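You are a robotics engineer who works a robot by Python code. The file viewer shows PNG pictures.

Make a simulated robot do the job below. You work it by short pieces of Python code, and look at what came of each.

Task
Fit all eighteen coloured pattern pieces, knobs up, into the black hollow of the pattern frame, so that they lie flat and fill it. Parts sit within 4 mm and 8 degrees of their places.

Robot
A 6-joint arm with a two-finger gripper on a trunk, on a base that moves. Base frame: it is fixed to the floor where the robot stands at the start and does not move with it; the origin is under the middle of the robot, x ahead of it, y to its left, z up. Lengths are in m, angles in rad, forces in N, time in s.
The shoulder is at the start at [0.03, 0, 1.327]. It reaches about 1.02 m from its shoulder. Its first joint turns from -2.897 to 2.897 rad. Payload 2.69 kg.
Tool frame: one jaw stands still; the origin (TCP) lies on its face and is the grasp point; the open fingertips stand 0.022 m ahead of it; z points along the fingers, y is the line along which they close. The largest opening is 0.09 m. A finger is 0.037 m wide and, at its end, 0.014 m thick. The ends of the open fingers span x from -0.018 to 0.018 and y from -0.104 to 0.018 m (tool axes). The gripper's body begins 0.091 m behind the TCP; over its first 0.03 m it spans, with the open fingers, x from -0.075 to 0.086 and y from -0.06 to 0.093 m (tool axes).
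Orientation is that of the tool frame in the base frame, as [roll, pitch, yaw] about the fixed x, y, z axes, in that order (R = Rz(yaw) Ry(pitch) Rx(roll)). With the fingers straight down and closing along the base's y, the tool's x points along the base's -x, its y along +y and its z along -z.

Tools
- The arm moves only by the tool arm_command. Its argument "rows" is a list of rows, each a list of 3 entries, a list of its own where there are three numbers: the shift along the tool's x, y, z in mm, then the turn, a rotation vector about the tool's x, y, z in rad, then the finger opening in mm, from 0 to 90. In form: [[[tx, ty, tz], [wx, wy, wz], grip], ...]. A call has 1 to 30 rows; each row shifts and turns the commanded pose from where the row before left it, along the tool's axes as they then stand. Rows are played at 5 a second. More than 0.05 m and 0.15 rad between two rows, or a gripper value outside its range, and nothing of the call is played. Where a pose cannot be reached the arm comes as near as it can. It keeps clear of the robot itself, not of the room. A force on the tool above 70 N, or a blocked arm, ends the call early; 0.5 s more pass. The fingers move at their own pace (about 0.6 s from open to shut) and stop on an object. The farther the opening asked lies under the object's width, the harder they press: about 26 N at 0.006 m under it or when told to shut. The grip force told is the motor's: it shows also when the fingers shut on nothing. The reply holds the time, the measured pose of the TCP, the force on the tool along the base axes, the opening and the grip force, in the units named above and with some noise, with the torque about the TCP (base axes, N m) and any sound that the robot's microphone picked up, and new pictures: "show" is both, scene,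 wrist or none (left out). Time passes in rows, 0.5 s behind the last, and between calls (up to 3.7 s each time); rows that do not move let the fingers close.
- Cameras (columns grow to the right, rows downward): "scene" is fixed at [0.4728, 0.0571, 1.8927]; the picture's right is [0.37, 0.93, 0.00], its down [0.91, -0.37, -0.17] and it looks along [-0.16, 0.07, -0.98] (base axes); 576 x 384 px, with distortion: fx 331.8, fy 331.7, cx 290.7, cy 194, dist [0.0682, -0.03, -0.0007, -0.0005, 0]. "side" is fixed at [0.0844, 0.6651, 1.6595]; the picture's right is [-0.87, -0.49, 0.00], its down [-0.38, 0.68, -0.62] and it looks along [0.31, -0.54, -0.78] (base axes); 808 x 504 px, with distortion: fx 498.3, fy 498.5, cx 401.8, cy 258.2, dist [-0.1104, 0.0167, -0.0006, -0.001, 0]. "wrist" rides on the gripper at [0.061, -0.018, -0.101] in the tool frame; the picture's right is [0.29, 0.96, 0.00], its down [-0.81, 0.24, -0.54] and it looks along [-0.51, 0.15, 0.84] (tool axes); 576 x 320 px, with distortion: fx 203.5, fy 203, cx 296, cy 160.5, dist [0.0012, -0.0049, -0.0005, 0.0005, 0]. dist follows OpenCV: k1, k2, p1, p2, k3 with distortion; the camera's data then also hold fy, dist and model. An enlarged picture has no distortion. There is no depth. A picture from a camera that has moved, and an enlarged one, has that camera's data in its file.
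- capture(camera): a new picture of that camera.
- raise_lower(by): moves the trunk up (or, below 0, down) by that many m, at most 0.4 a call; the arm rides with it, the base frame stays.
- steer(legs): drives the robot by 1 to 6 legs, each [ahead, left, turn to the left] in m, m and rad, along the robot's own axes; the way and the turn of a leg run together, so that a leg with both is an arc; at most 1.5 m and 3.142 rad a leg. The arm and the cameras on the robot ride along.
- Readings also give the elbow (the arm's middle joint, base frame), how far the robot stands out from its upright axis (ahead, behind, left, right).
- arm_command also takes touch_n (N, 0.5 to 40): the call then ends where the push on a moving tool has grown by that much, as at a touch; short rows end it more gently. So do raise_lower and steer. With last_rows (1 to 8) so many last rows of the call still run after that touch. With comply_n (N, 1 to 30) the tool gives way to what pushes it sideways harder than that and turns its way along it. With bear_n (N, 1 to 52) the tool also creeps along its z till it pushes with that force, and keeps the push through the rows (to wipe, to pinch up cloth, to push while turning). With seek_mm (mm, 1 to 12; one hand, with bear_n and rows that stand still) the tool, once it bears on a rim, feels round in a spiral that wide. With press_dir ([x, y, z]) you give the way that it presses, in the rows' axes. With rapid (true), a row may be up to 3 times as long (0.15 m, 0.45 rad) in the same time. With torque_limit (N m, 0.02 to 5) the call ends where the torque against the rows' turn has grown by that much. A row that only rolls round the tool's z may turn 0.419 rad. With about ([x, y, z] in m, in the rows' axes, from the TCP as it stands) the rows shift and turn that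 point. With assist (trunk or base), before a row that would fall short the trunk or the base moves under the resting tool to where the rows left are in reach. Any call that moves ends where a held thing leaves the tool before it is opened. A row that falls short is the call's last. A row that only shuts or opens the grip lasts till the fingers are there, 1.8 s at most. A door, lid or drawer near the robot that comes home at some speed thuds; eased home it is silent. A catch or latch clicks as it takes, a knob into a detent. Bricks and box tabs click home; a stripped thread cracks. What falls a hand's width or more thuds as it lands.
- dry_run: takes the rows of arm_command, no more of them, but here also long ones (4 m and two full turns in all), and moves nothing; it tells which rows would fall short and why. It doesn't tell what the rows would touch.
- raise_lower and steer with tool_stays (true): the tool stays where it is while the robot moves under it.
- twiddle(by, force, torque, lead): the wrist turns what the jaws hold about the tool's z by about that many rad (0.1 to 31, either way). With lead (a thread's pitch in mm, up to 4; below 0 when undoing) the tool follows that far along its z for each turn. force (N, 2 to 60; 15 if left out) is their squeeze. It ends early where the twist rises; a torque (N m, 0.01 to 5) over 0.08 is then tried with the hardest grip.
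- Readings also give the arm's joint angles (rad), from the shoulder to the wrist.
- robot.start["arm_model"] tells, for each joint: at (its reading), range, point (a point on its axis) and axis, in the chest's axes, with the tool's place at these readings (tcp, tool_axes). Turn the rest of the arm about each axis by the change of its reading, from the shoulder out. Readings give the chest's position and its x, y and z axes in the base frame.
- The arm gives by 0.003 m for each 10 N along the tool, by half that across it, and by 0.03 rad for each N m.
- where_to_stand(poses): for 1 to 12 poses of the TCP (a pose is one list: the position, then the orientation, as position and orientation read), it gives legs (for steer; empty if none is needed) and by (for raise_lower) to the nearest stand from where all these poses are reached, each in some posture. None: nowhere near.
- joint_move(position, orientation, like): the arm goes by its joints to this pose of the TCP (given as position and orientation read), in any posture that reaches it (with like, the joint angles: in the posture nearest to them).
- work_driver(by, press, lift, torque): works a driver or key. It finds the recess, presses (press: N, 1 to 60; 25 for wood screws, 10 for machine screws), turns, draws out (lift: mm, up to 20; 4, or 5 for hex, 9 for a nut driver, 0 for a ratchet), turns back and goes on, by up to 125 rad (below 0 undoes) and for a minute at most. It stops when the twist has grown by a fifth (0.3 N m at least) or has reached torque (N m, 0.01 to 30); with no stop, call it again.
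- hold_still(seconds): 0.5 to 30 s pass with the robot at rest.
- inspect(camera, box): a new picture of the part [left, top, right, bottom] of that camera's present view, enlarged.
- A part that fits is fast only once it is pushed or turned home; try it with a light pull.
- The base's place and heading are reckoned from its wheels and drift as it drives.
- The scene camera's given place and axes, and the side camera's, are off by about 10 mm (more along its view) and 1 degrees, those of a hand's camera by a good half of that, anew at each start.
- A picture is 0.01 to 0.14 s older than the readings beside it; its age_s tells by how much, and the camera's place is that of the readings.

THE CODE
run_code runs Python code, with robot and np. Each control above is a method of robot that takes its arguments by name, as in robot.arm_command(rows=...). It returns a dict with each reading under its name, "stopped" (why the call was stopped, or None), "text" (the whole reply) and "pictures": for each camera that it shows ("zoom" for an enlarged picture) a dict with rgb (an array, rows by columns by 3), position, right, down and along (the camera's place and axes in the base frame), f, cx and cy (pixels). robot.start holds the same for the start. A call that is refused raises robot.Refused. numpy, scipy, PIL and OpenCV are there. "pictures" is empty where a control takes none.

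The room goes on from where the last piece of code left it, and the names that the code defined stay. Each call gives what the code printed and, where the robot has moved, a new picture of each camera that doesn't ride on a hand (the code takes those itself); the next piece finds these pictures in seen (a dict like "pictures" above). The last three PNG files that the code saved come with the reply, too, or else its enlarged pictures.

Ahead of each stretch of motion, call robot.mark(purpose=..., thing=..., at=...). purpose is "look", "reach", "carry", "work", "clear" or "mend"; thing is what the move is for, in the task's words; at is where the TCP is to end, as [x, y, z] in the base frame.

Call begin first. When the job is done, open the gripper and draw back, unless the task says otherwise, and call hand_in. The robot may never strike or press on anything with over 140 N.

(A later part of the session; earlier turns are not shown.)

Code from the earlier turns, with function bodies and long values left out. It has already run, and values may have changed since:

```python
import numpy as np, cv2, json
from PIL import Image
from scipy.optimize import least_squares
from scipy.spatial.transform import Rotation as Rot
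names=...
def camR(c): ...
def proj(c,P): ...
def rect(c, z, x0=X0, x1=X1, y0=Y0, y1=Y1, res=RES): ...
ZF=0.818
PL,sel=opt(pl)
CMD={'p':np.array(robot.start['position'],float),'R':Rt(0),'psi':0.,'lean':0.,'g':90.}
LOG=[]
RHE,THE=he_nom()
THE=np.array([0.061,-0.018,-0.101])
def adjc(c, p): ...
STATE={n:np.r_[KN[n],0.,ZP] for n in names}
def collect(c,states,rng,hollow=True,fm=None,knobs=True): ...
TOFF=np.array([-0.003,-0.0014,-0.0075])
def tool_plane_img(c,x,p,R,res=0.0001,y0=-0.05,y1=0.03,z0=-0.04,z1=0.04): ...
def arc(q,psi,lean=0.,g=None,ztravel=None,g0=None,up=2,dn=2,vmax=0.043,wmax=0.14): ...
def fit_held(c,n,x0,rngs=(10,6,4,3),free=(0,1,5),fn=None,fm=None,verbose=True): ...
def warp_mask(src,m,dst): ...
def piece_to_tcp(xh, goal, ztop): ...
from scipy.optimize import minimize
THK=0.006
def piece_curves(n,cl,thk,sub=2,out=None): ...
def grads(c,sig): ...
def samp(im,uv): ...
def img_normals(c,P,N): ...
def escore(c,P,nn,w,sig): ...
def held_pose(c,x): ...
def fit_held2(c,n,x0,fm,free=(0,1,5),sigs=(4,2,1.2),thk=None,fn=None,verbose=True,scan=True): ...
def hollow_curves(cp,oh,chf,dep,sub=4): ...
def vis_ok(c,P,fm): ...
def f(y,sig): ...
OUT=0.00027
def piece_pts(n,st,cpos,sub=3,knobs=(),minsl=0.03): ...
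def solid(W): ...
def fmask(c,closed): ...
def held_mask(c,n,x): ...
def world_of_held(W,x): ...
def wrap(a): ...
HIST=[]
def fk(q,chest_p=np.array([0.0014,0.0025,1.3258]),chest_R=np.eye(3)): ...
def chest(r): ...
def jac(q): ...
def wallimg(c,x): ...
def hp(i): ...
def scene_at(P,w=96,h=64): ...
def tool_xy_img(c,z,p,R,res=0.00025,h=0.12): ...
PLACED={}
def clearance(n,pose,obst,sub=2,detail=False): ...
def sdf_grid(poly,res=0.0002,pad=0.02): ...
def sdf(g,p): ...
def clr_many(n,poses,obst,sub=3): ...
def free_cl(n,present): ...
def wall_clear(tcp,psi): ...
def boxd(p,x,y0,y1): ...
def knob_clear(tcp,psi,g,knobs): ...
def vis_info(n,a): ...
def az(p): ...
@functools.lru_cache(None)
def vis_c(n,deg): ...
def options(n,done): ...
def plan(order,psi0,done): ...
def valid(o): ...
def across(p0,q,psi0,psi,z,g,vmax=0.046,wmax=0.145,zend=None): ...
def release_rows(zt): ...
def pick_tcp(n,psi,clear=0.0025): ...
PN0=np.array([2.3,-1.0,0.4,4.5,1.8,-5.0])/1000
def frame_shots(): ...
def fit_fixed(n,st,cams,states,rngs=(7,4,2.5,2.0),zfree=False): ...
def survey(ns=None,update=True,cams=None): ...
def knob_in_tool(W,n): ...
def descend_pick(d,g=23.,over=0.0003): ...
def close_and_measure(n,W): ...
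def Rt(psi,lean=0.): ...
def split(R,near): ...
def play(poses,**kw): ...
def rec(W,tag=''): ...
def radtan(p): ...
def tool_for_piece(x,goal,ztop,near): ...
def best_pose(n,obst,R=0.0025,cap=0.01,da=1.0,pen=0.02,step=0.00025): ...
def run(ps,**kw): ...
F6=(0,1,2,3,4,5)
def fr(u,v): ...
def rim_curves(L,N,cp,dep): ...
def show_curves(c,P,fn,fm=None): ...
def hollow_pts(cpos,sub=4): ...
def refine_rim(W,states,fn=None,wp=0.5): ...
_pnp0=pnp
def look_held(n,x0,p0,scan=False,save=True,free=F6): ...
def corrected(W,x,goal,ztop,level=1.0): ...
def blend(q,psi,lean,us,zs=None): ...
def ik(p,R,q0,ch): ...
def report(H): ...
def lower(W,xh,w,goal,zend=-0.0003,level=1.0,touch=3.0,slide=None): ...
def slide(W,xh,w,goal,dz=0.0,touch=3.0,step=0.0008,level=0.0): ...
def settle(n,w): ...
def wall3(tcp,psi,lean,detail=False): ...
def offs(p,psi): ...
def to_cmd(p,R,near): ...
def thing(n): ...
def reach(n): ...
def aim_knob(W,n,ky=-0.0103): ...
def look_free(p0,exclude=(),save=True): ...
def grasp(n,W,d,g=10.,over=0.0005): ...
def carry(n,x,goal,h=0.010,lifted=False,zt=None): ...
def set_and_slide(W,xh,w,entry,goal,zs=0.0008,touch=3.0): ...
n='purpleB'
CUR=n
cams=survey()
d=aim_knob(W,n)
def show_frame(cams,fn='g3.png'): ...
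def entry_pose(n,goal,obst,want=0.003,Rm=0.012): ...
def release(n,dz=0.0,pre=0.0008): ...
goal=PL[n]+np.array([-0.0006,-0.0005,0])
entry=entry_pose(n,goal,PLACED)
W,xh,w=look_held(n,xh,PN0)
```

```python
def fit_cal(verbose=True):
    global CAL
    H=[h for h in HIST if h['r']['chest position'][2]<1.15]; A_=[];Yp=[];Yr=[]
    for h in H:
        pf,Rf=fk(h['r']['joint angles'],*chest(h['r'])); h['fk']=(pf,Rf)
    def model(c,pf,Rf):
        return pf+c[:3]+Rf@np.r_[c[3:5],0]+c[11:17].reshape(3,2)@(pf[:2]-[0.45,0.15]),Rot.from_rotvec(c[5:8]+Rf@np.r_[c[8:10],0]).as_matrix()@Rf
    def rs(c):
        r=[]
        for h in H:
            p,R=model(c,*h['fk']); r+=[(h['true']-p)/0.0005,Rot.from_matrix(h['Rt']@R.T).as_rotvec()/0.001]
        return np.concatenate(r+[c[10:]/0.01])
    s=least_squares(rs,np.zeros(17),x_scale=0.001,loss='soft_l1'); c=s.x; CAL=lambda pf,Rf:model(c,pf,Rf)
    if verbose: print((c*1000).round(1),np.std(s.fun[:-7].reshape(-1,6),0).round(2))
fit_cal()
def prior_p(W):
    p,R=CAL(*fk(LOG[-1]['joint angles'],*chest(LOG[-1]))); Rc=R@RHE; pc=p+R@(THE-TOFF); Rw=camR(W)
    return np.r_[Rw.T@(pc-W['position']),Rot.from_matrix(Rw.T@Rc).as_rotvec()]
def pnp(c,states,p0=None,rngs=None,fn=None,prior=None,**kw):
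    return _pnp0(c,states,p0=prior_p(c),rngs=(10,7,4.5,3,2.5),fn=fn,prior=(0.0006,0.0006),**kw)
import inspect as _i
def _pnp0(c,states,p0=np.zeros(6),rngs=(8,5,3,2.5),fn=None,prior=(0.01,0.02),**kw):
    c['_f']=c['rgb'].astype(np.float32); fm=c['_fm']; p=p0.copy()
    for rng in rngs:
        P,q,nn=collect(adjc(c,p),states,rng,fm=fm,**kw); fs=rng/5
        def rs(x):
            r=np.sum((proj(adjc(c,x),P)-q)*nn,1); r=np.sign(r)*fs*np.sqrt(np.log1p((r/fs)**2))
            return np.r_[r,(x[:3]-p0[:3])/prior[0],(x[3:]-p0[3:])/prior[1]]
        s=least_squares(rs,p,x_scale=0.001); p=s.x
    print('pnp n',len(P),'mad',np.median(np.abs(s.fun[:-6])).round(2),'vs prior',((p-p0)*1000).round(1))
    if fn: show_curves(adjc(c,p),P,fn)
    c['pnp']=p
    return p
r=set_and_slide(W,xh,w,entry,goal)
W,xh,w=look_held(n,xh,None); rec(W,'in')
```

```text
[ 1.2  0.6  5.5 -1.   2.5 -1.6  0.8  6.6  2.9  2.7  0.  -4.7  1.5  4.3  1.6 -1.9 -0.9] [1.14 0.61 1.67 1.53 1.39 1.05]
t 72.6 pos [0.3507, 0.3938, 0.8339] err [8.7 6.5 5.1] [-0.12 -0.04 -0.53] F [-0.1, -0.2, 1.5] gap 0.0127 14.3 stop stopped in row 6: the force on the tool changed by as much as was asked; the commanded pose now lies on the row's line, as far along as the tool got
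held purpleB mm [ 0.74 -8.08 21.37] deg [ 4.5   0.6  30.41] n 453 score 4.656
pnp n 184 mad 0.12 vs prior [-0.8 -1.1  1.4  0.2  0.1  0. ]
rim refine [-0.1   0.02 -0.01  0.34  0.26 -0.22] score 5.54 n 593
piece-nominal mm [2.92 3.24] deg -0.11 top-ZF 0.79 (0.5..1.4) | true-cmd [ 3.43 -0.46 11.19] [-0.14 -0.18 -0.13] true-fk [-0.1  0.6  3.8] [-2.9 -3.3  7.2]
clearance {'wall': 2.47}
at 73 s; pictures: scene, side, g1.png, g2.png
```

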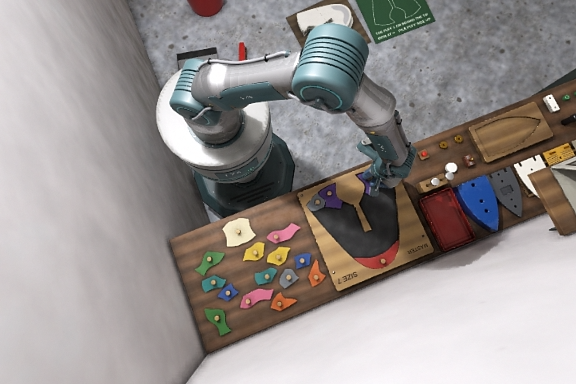

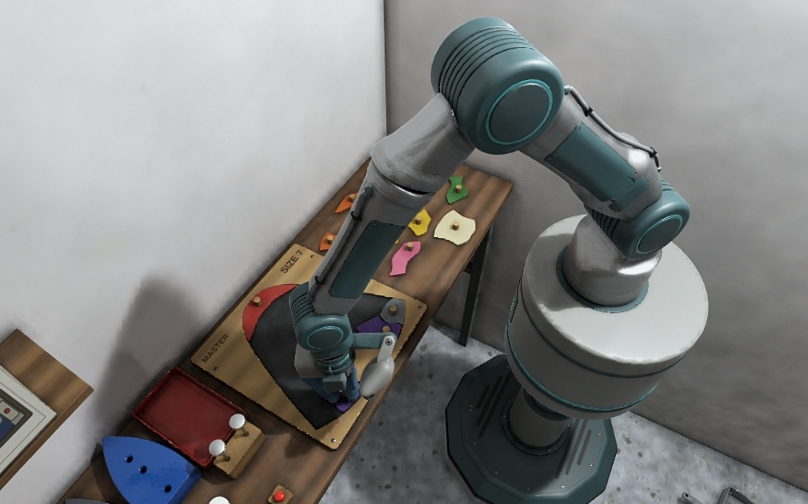

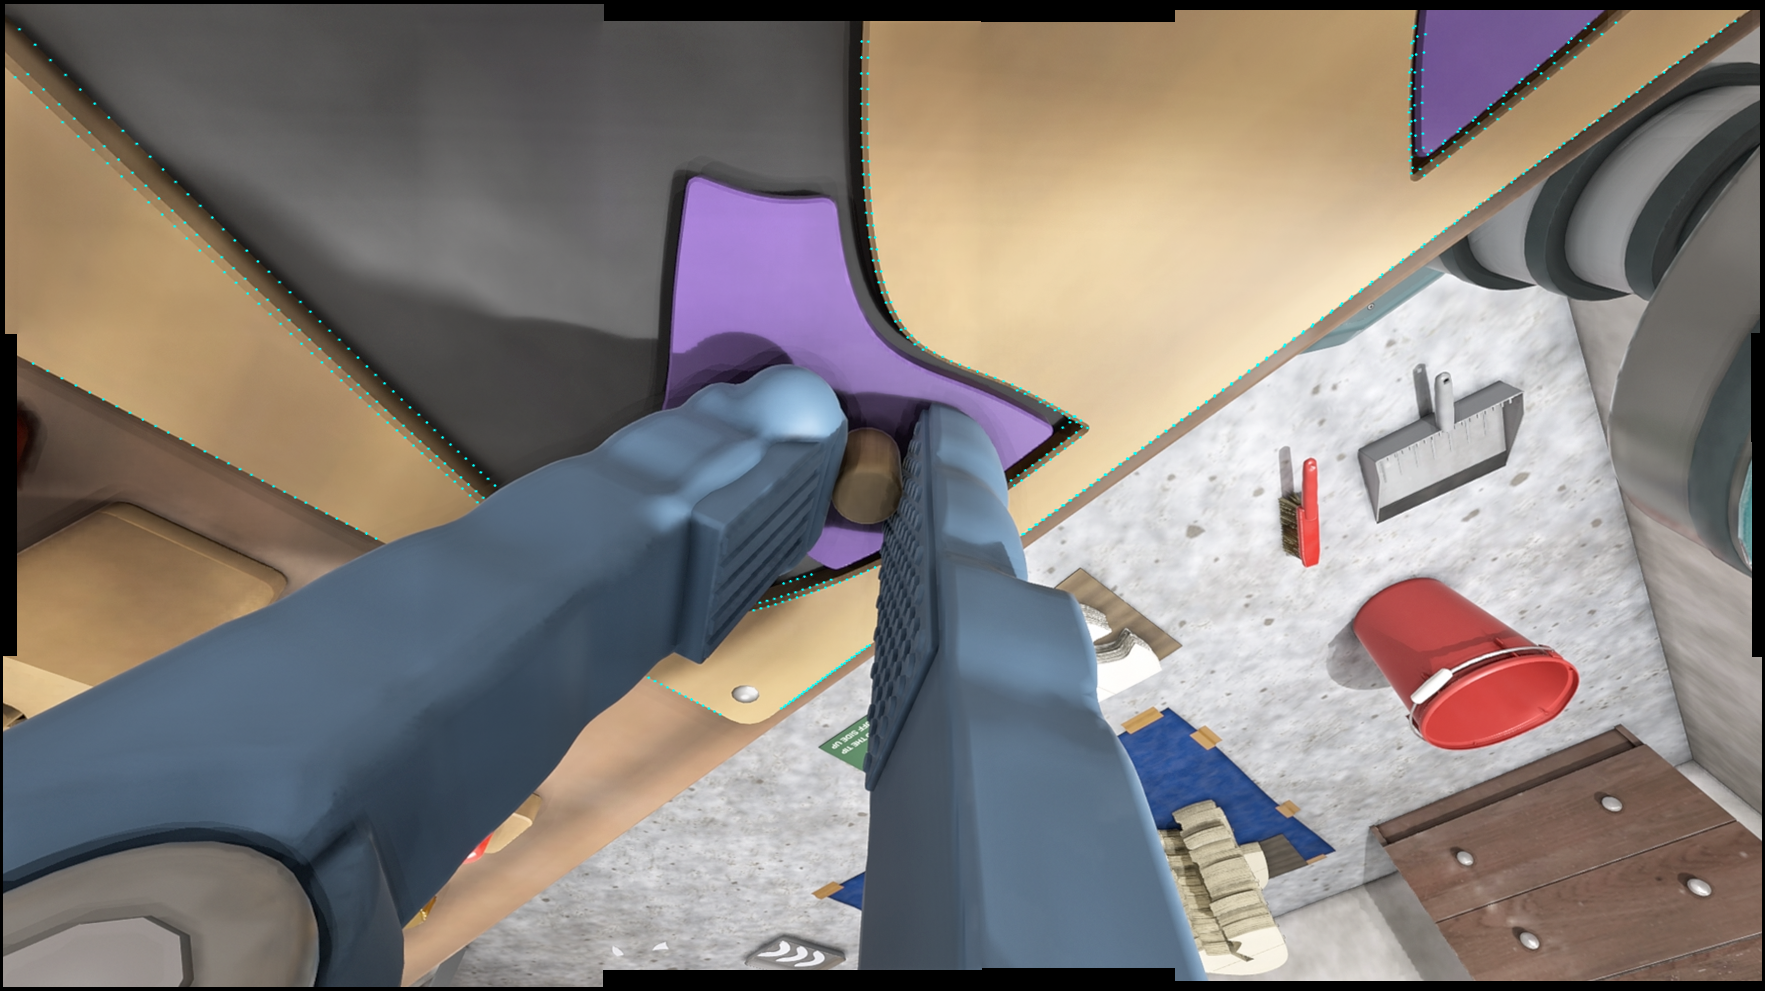

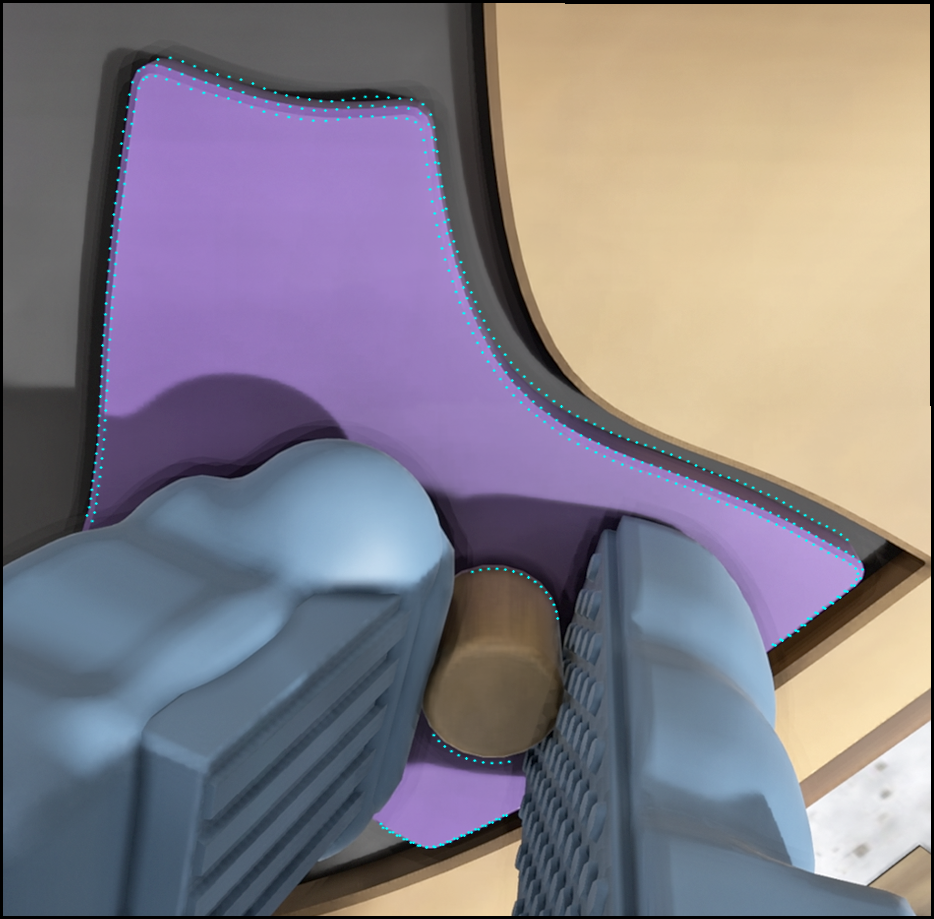

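```python
OUTP={m:OUT for m in names}; HPRI=dict(z=0.0226,sz=0.0005)
def fit_held2(c,n,x0,fm,free=(0,1,5),sigs=(4,2,1.2),thk=None,fn=None,verbose=True,scan=True):
    x=np.array(x0,float); free=list(free); sc=np.array([.0003,.0003,.0005,.01,.01,.01])[free]; full=len(free)==6; o=OUTP[n]
    for k_,sig in enumerate(sigs):
        t,Rp=held_pose(c,x); Pl,Nl,w=piece_curves(n,Rp.T@(c['position']-t),THK,out=o)
        isk=np.linalg.norm(Pl[:,:2],axis=1)<0.0072
        uv,nn=img_normals(c,Pl@Rp.T+t,Nl@Rp.T); h_,w_=fm.shape
        ok=(uv[:,0]>0)&(uv[:,0]<w_-1)&(uv[:,1]>0)&(uv[:,1]<h_-1); ok[ok]=~fm[uv[ok,1].astype(int),uv[ok,0].astype(int)]
        if HPRI.get('seated'): ok&=Pl[:,2]>-0.003
        Pl,Nl,nn,w,isk=Pl[ok],Nl[ok],nn[ok],w[ok].copy(),isk[ok]
        if isk.any(): w[isk]*=0.25*w[~isk].sum()/w[isk].sum()
        def f(y):
            xx=x.copy(); xx[free]+=y[:len(free)]*sc; t,Rp=held_pose(c,xx); do=y[-1]*0.0001 if full else 0
            pen=0.02*(((xx[2]-HPRI['z'])/HPRI['sz'])**2+((xx[3]-0.053)/0.014)**2+((xx[4]+0.004)/0.012)**2+((o+do-0.00027)/0.00015)**2) if full else 0
            return -escore(c,(Pl+Nl*do*(~isk)[:,None])@Rp.T+t,nn,w,sig)/w.sum()+pen
        m=len(free)+full; starts=[np.zeros(m)]
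        if scan and k_==0:
            G=[np.array([a,b,d],float) for a in (-4,-2,0,2,4) for b in (-2,0,2) for d in np.arange(-14,14.1,2)]
            starts=sorted(G,key=f)[:3]
        s=min((minimize(f,y0,method='Nelder-Mead',options=dict(initial_simplex=y0+np.r_[np.zeros((1,m)),np.eye(m)*(1 if sig>1.5 else 0.5)],xatol=0.02,fatol=1e-4,maxfev=2500)) for y0 in starts),key=lambda s:s.fun)
        x[free]+=s.x[:len(free)]*sc
        if full: do=s.x[-1]*0.0001; o+=do; Pl=Pl+Nl*do*(~isk)[:,None]
    if verbose: print('held',n,'mm',(x[:3]*1000).round(2),'deg',np.degrees(x[3:]).round(2),'out',round(o*1000,2),'n',len(w),'score',round(-s.fun,3)); OUTP[n]=o
    t,Rp=held_pose(c,x); im=np.clip((c['rgb']/255)**0.75*255,0,255).astype(np.uint8)
    for u in proj(c,Pl@Rp.T+t): cv2.circle(im,(int(u[0]*16),int(u[1]*16)),12,(0,255,255),-1,cv2.LINE_AA,4)
    c['_vis']=im
    if fn: Image.fromarray(im).save(fn)
    return x,-s.fun
HPRI['seated']=True
x0=xh.copy(); x0[2:5]=[0.0226,0.053,-0.004]; x0[0]-=0.0006
x,_=fit_held2(W['H'],n,x0,fmask(W['H'],True),free=F6,scan=False,sigs=(3,1.8,1.2,1.2),fn='g2.png')
w2=world_of_held(W,x); print(((w2[:2]-PL[n][:2])*1000).round(2),np.degrees(wrap(w2[2]-PL[n][2])).round(2),((w2[3]-ZF)*1000).round(2))
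```

```text
held purpleB mm [ 0.67 -8.28 22.02] deg [ 3.41  0.03 30.54] out 0.43 n 361 score 5.083
[3.02 3.38] 0.01 0.12
at 73 s; pictures: g2.png
```

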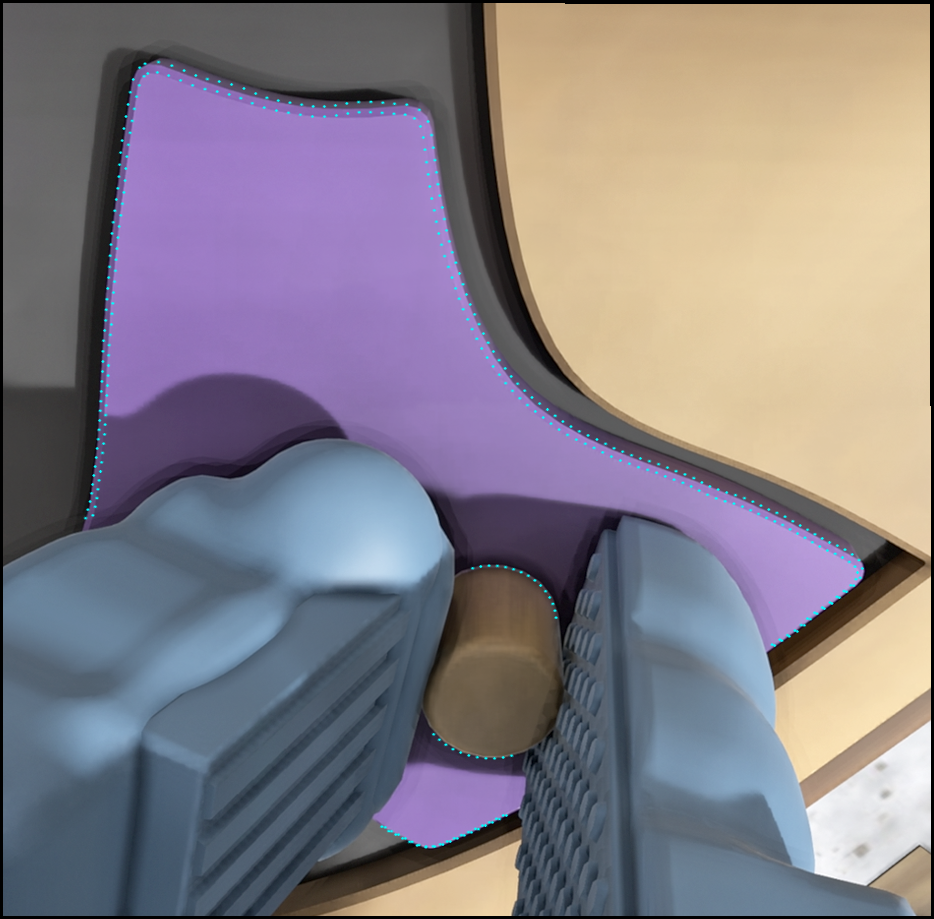

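```python
xh=x; w=w2
def guarded(ps,touch):
    p0=CMD['p'].copy(); zoff=np.array(LOG[-1]['position'])-p0
    r=play(ps,touch_n=touch)
    if r['stopped']:
        pth=np.array([p0]+[a[0] for a in ps]); est=np.array(r['position'])-zoff
        fine=np.concatenate([np.linspace(a,b,20) for a,b in zip(pth[:-1],pth[1:])]); j=np.linalg.norm(fine-est,axis=1).argmin(); a=ps[j//20]
        CMD.update(p=fine[j],psi=a[1],lean=a[2],R=Rt(a[1],a[2]))
    return r
def slide(W,xh,w,goal,dz=0.0,touch=3.0,step=0.0011,level=0.0):
    q,psi,lean=corrected(W,xh,goal,w[3]+dz,level=level); p0=CMD['p'].copy()
    k_=max(2,int(np.ceil(np.linalg.norm(q-p0)/step))); us=list(np.arange(1,k_+1)/k_)
    return guarded(blend(q,psi,lean,us,[1.0]*k_),touch)
r=slide(W,xh,w,PL[n]+np.array([-0.0009,-0.0007,0]),dz=0.0006)
W,xh,w=look_held(n,xh,None,save=False); rec(W,'slide')
```

```text
t 74.2 pos [0.3477, 0.3921, 0.8339] err [5.8 4.1 3.8] [-0.12 -0.04 -0.52] F [-0.6, 0.6, 2.1] gap 0.0127 14.6 stop stopped in row 5: the force on the tool changed by as much as was asked; the commanded pose now lies on the row's line, as far along as the tool got
held purpleB mm [ 1.02 -8.16 21.73] deg [ 3.87 -0.07 30.47] out 0.5 n 361 score 5.208
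pnp n 187 mad 0.14 vs prior [-0.7 -1.   1.4  0.1  0.6  0. ]
rim refine [-0.02  0.1   0.19  0.62 -0.1  -0.55] score 5.5 n 538
piece-nominal mm [1.29 1.1 ] deg -0.05 top-ZF 0.41 (0.0..0.6) | true-cmd [ 3.9   0.02 10.57] [-0.16 -0.2  -0.11] true-fk [-0.3  0.7  3.7] [-3.1 -3.5  7.5]
clearance {'wall': 1.21}
at 74 s; pictures: scene, side, 921_zoom.png, 922_zoom.png, 923_zoom.png
```

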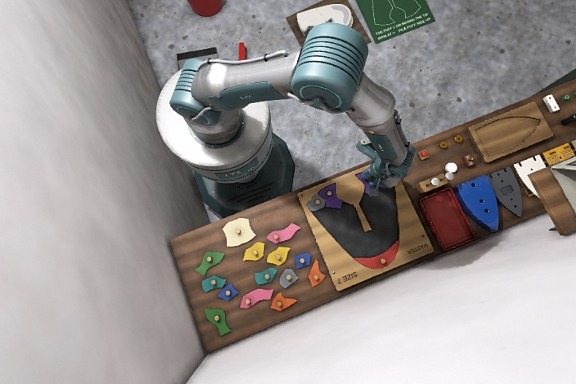

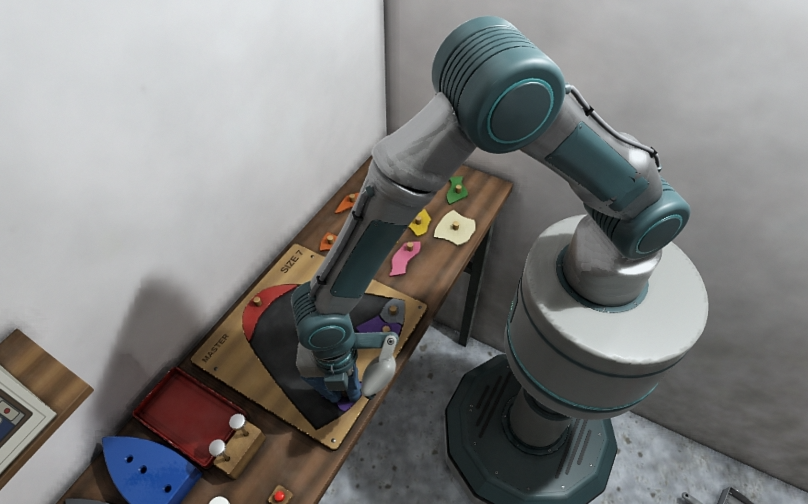

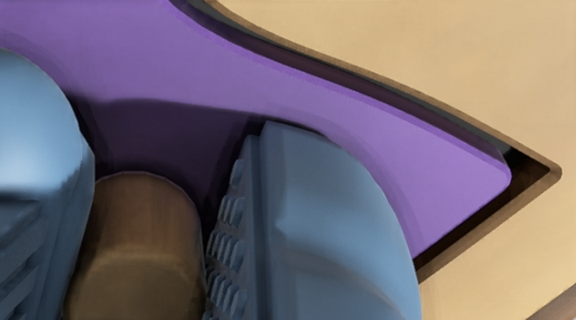

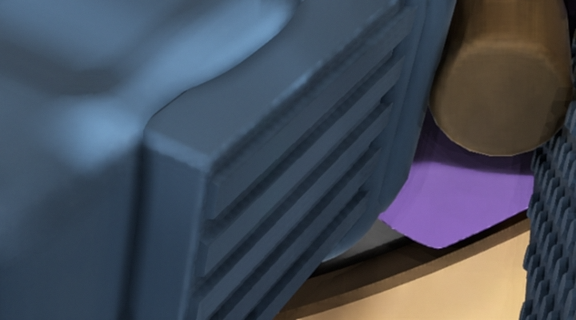

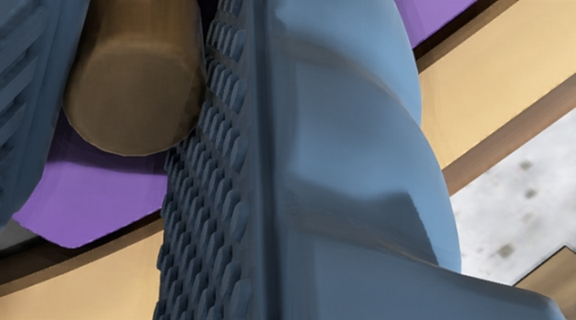

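```python
r=slide(W,xh,w,PL[n]+np.array([-0.0007,-0.0006,0]),dz=0.0013,touch=4.5)
W,xh,w=look_held(n,xh,None,save=False); rec(W,'slide')
```

```text
t 75.0 pos [0.3458, 0.3905, 0.8349] err [4.3 2.5 3.5] [-0.07 -0.01 -0.58] F [-1.0, 0.4, -0.1] gap 0.0127 14.4 stop None
held purpleB mm [ 0.95 -8.16 21.85] deg [ 3.89 -0.03 30.45] out 0.53 n 351 score 5.009
pnp n 175 mad 0.14 vs prior [-0.4 -0.8  1.5  0.1  0.6  0.3]
rim refine [-0.26  0.04  0.01  0.22  1.09 -0.19] score 5.38 n 494
piece-nominal mm [-0.34 -0.1 ] deg -0.05 top-ZF 1.52 (1.1..1.8) | true-cmd [ 4.34  0.45 10.51] [-0.11 -0.12 -0.15] true-fk [-0.6  0.6  3.9] [-3.7 -2.2  7.6]
clearance {'wall': 0.08}
at 75 s; pictures: scene, side, 947_zoom.png, 948_zoom.png, 949_zoom.png
```

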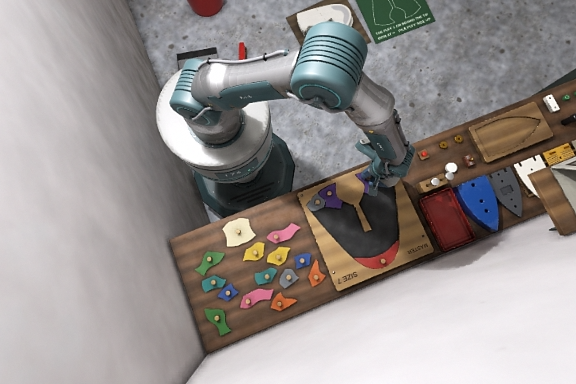

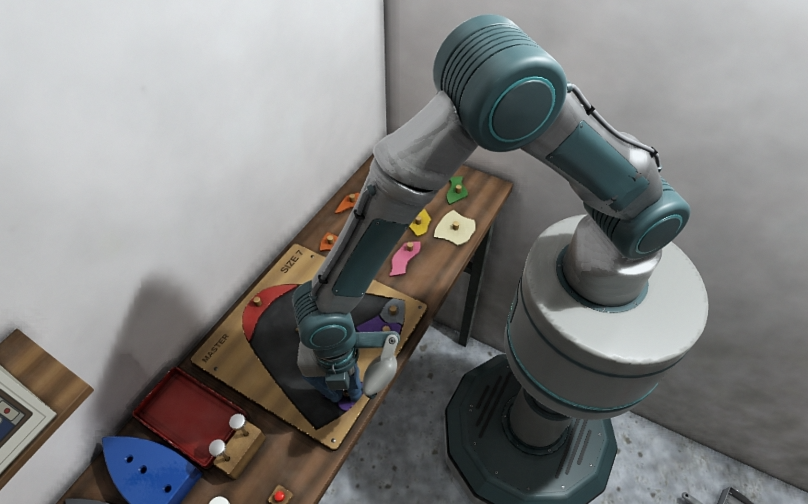

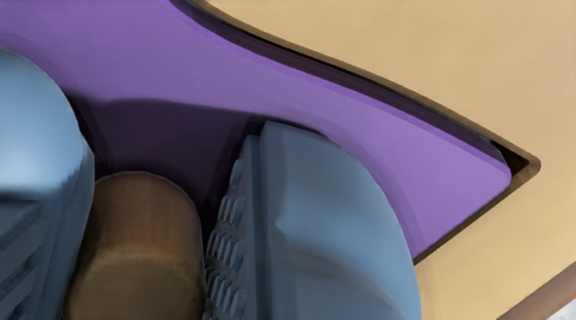

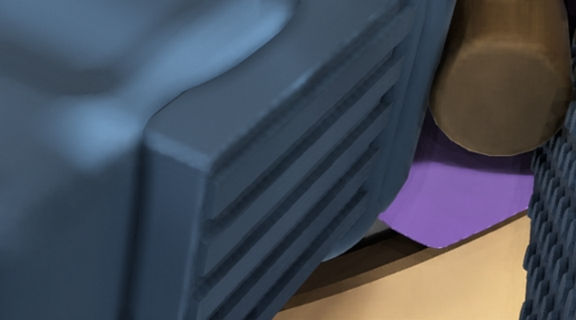

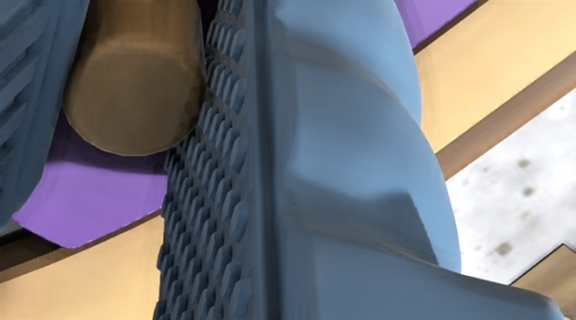

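```python
OA=np.array([0.0027,0.0001,0.0107]); OB=np.zeros(3)
def next_piece(n_old,w,n_new,show=True,ns=None):
    global n,CUR,W,d,cams
    settle(n_old,w); release(n_old,w[3]-ZF-0.0003); HPRI.update(z=0.0226,sz=0.0005,seated=False)
    n=CUR=n_new; reach(n); cams=survey(ns)
    W=look_free(None,save=False); rec(W,'hoverpick'); d=aim_knob(W,n)
    if show: show_frame(cams)
next_piece(n,w,'cream')
g_,cl=best_pose('cream',PLACED); print((g_-PL['cream'])[:2]*1000,np.degrees(g_[2]-PL['cream'][2]),cl*1000)
def tolmap(n,obst,ang=0.0,R=0.003,step=0.0005,c=None):
    c=PL[n] if c is None else c
    g=np.arange(-R,R+1e-6,step); G=np.stack(np.meshgrid(g,g,[ang],indexing='ij'),-1)
    C=np.min(list(clr_many(n,c+G.reshape(-1,3),obst,sub=2).values()),0).reshape(len(g),len(g))*1000
    print('   y:',' '.join('%4.1f'%(v*1000) for v in g))
    for v,row in zip(g,C): print('%4.1f '%(v*1000),' '.join('%4.1f'%u if u>-0.45 else '   .' for u in row))
tolmap('cream',PLACED)
```

```text
t 76.5 pos [0.3451, 0.3875, 0.8591] err [5.8 0.8 2.9] [0.   0.09 0.05] F [0.6, 0.3, 0.6] gap 0.018 0.1 stop None
rows 16 wall 139.1 every row is in reach
t 80.5 pos [0.3507, -0.0638, 0.8463] err [1.6 0.9 1. ] [ 0.2  -0.01 -0.04] F [-0.6, 0.4, -0.7] gap 0.0222 0.0 stop None
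greyA    off [-0.63 -1.05] -0.19 moved [0. 0.] -0.0 z -0.23 [0.7, 0.92]
purpleA  off [0.73 0.48] 0.47 moved [-0.   -0.01] 0.01 z -0.10 [0.88, 0.72]
red      off [ 0.71 -0.32] -0.23 moved [ 0.01 -0.01] 0.0 z 0.31 [0.53, 0.54]
purpleB  off [-0.69  0.35] 0.13 moved [-0.36  0.45] 0.19 z -0.32 [0.91, 0.92]
pnp n 436 mad 0.32 vs prior [-0.4 -0.   0.5  0.2  1.3  1.6]
true-cmd [2.86 0.22 8.81] [-0.05  0.04  0.37] true-fk [-0.05  2.17  5.53] [-5.1  1.6  6.1]
to go [ -0.16  -0.22 -19.65] tilt [-2.82  0.19]
[0.5 0. ] 0.0 0.28285164
   y: -3.0 -2.5 -2.0 -1.5 -1.0 -0.5  0.0  0.5  1.0  1.5  2.0  2.5  3.0
-3.0     .    .    .    .    .    .    .    .    .    .    .    .    .
-2.5     .    .    .    .    .    .    .    .    .    .    .    .    .
-2.0     .    .    .    .    .    .    .    .    .    .    .    .    .
-1.5     .    .    .    .    .    .    .    .    .    .    .    .    .
-1.0     .    .    .    .    .    .    .    .    .    .    .    .    .
-0.5     .    .    .    .    .    .    .    .    .    .    .    .    .
 0.0     .    . -0.3 -0.0 -0.0 -0.0 -0.0 -0.0 -0.0 -0.0 -0.3    .    .
 0.5     .    . -0.4 -0.2 -0.0  0.2  0.3  0.2  0.2 -0.0 -0.2 -0.4    .
 1.0     .    .    .    .    . -0.3 -0.2 -0.3 -0.3    .    .    .    .
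 1.5     .    .    .    .    .    .    .    .    .    .    .    .    .
 2.0     .    .    .    .    .    .    .    .    .    .    .    .    .
 2.5     .    .    .    .    .    .    .    .    .    .    .    .    .
 3.0     .    .    .    .    .    .    .    .    .    .    .    .    .
at 81 s; pictures: scene, side, g3.png
```

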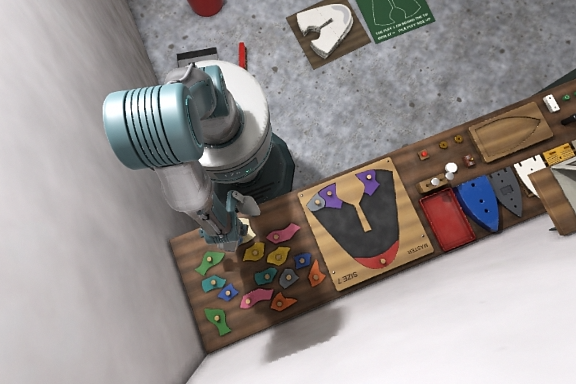

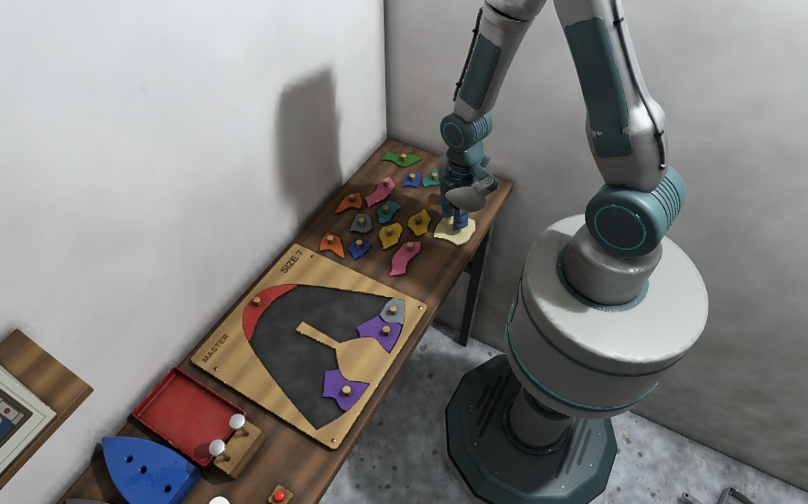

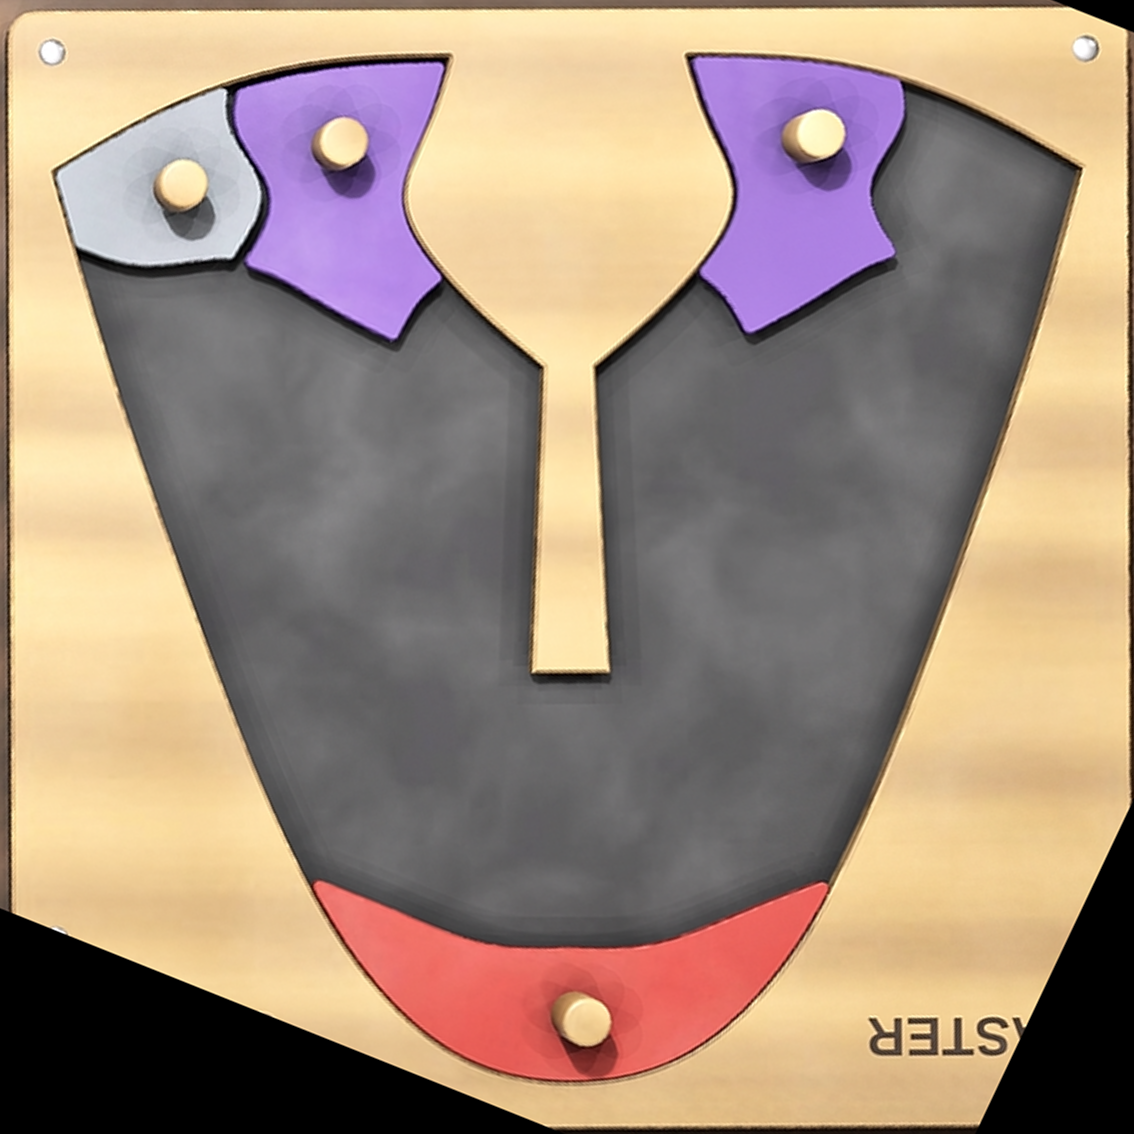

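```python
import inspect as _i, types
names=[k for k,v in globals().items() if isinstance(v,types.FunctionType)]
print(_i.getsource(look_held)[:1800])
W,xh,w=grasp(n,W,d)
print(LOG[-1]['text'])
```

```text
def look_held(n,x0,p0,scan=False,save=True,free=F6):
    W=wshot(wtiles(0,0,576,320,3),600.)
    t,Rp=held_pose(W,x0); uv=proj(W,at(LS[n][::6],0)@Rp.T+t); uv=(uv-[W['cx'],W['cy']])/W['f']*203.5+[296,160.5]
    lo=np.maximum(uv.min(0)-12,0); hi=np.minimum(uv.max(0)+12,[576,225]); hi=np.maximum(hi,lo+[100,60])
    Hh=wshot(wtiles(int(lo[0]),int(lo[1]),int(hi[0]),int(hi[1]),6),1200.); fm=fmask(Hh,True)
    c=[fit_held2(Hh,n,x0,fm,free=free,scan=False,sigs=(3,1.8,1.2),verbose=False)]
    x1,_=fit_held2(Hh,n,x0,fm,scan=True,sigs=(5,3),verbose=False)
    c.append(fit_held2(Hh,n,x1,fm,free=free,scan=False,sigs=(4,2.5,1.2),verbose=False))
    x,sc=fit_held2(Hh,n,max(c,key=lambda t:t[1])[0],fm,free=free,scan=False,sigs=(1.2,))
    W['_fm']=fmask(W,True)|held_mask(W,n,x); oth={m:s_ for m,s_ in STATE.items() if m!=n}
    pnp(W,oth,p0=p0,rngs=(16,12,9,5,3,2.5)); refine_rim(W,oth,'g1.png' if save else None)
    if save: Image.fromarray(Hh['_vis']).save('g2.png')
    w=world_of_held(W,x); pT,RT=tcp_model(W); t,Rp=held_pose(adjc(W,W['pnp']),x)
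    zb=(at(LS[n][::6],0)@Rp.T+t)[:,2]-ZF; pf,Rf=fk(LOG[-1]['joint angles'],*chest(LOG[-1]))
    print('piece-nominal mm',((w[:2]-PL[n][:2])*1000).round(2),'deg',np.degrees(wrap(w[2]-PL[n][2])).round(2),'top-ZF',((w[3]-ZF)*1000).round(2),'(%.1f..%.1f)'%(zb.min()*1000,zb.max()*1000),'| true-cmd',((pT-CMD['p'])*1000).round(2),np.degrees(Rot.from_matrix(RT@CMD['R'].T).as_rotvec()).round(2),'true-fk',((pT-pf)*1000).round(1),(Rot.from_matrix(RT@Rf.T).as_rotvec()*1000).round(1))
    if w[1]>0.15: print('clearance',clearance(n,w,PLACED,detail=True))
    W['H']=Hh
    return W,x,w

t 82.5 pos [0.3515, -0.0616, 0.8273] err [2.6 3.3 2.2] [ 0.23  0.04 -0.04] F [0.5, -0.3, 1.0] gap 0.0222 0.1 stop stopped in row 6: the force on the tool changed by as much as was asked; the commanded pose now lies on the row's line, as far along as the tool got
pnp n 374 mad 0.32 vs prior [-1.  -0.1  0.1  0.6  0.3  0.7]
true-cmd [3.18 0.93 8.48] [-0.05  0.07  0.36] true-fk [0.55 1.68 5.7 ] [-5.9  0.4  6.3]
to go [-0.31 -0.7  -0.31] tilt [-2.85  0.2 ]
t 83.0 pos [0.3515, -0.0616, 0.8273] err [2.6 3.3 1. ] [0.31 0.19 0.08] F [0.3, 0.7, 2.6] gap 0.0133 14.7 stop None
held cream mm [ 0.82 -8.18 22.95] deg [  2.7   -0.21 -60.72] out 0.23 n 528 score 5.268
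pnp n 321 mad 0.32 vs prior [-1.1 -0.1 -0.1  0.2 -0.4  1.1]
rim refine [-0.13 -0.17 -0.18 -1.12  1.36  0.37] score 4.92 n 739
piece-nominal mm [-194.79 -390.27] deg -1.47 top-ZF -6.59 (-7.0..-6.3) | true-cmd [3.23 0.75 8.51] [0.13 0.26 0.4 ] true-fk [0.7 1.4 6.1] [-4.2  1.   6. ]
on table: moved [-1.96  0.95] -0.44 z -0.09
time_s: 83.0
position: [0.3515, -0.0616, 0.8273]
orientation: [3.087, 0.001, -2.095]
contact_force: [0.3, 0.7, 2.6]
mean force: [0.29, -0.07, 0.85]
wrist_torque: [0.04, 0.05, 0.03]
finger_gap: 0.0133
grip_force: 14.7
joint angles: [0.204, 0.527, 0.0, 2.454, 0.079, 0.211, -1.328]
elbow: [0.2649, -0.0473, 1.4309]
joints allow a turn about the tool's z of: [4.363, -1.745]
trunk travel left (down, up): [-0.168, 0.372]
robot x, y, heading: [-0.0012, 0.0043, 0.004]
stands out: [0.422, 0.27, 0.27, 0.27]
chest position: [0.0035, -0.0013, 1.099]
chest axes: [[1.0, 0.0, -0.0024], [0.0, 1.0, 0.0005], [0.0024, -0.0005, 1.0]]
at 83 s; pictures: scene, side, 1020_zoom.png, 1021_zoom.png, 1022_zoom.png
```

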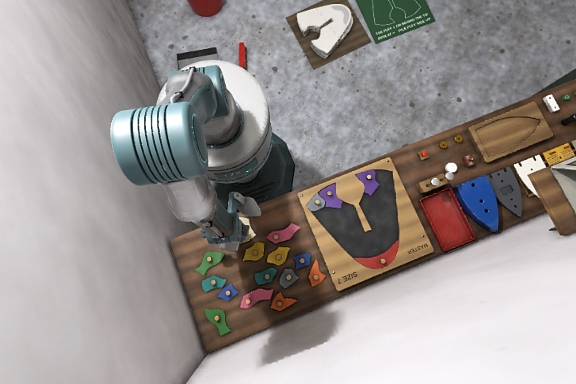

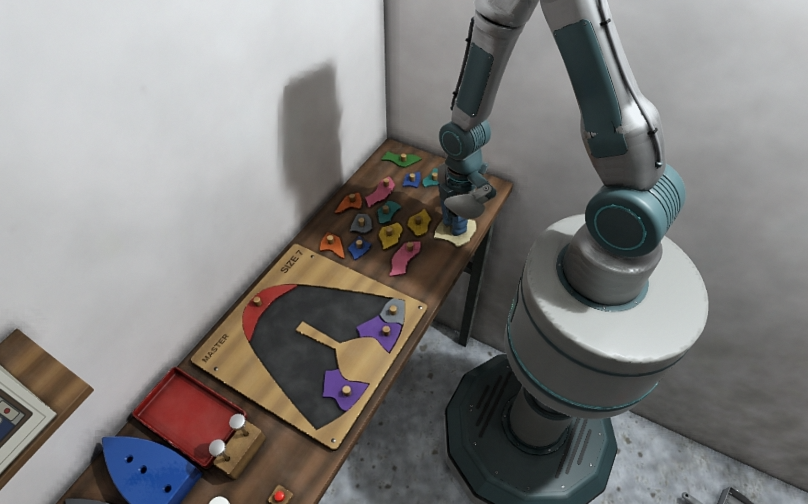

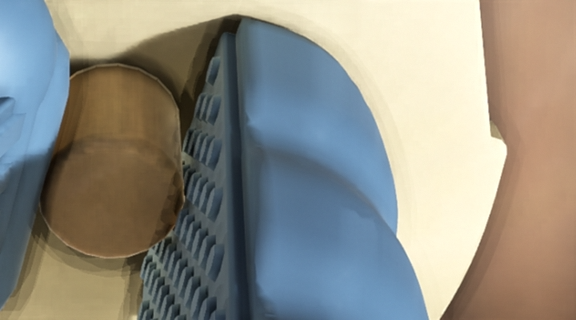

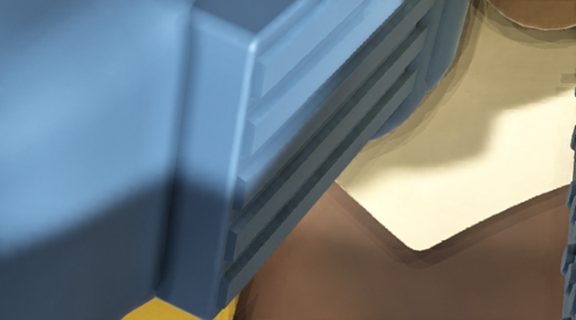

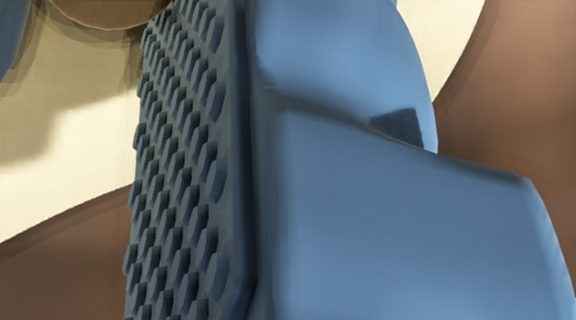

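```python
goal=PL['cream']+[0.0005,0,0]
carry(n,xh,goal,h=0.010)
W,xh,w=look_held(n,xh,None,save=True); rec(W,'hover')
```

```text
rows 19 wall 55.0 every row is in reach
t 87.8 pos [0.5494, 0.3267, 0.8441] err [4.9 0.7 3.5] [ 0.03  0.34 -0.24] F [0.5, -1.0, -0.2] gap 0.0126 14.9 stop None
held cream mm [ 0.66 -7.99 22.88] deg [  3.1   -0.1  -60.75] out 0.23 n 525 score 5.665
pnp n 401 mad 0.17 vs prior [-0.7 -0.1  0.4  0.9  0.6  0. ]
rim refine [-0.28 -0.25 -0.21  0.04  0.44  0.98] score 5.33 n 1451
piece-nominal mm [1.2  1.61] deg -0.05 top-ZF 8.4 (8.2..8.6) | true-cmd [3.65 1.47 9.07] [-0.15  0.38  0.1 ] true-fk [0.  3.  4.8] [-6.   1.1  6.6]
clearance {'wall': 0.68, 'red': -0.72}
at 88 s; pictures: scene, side, g1.png, g2.png
```

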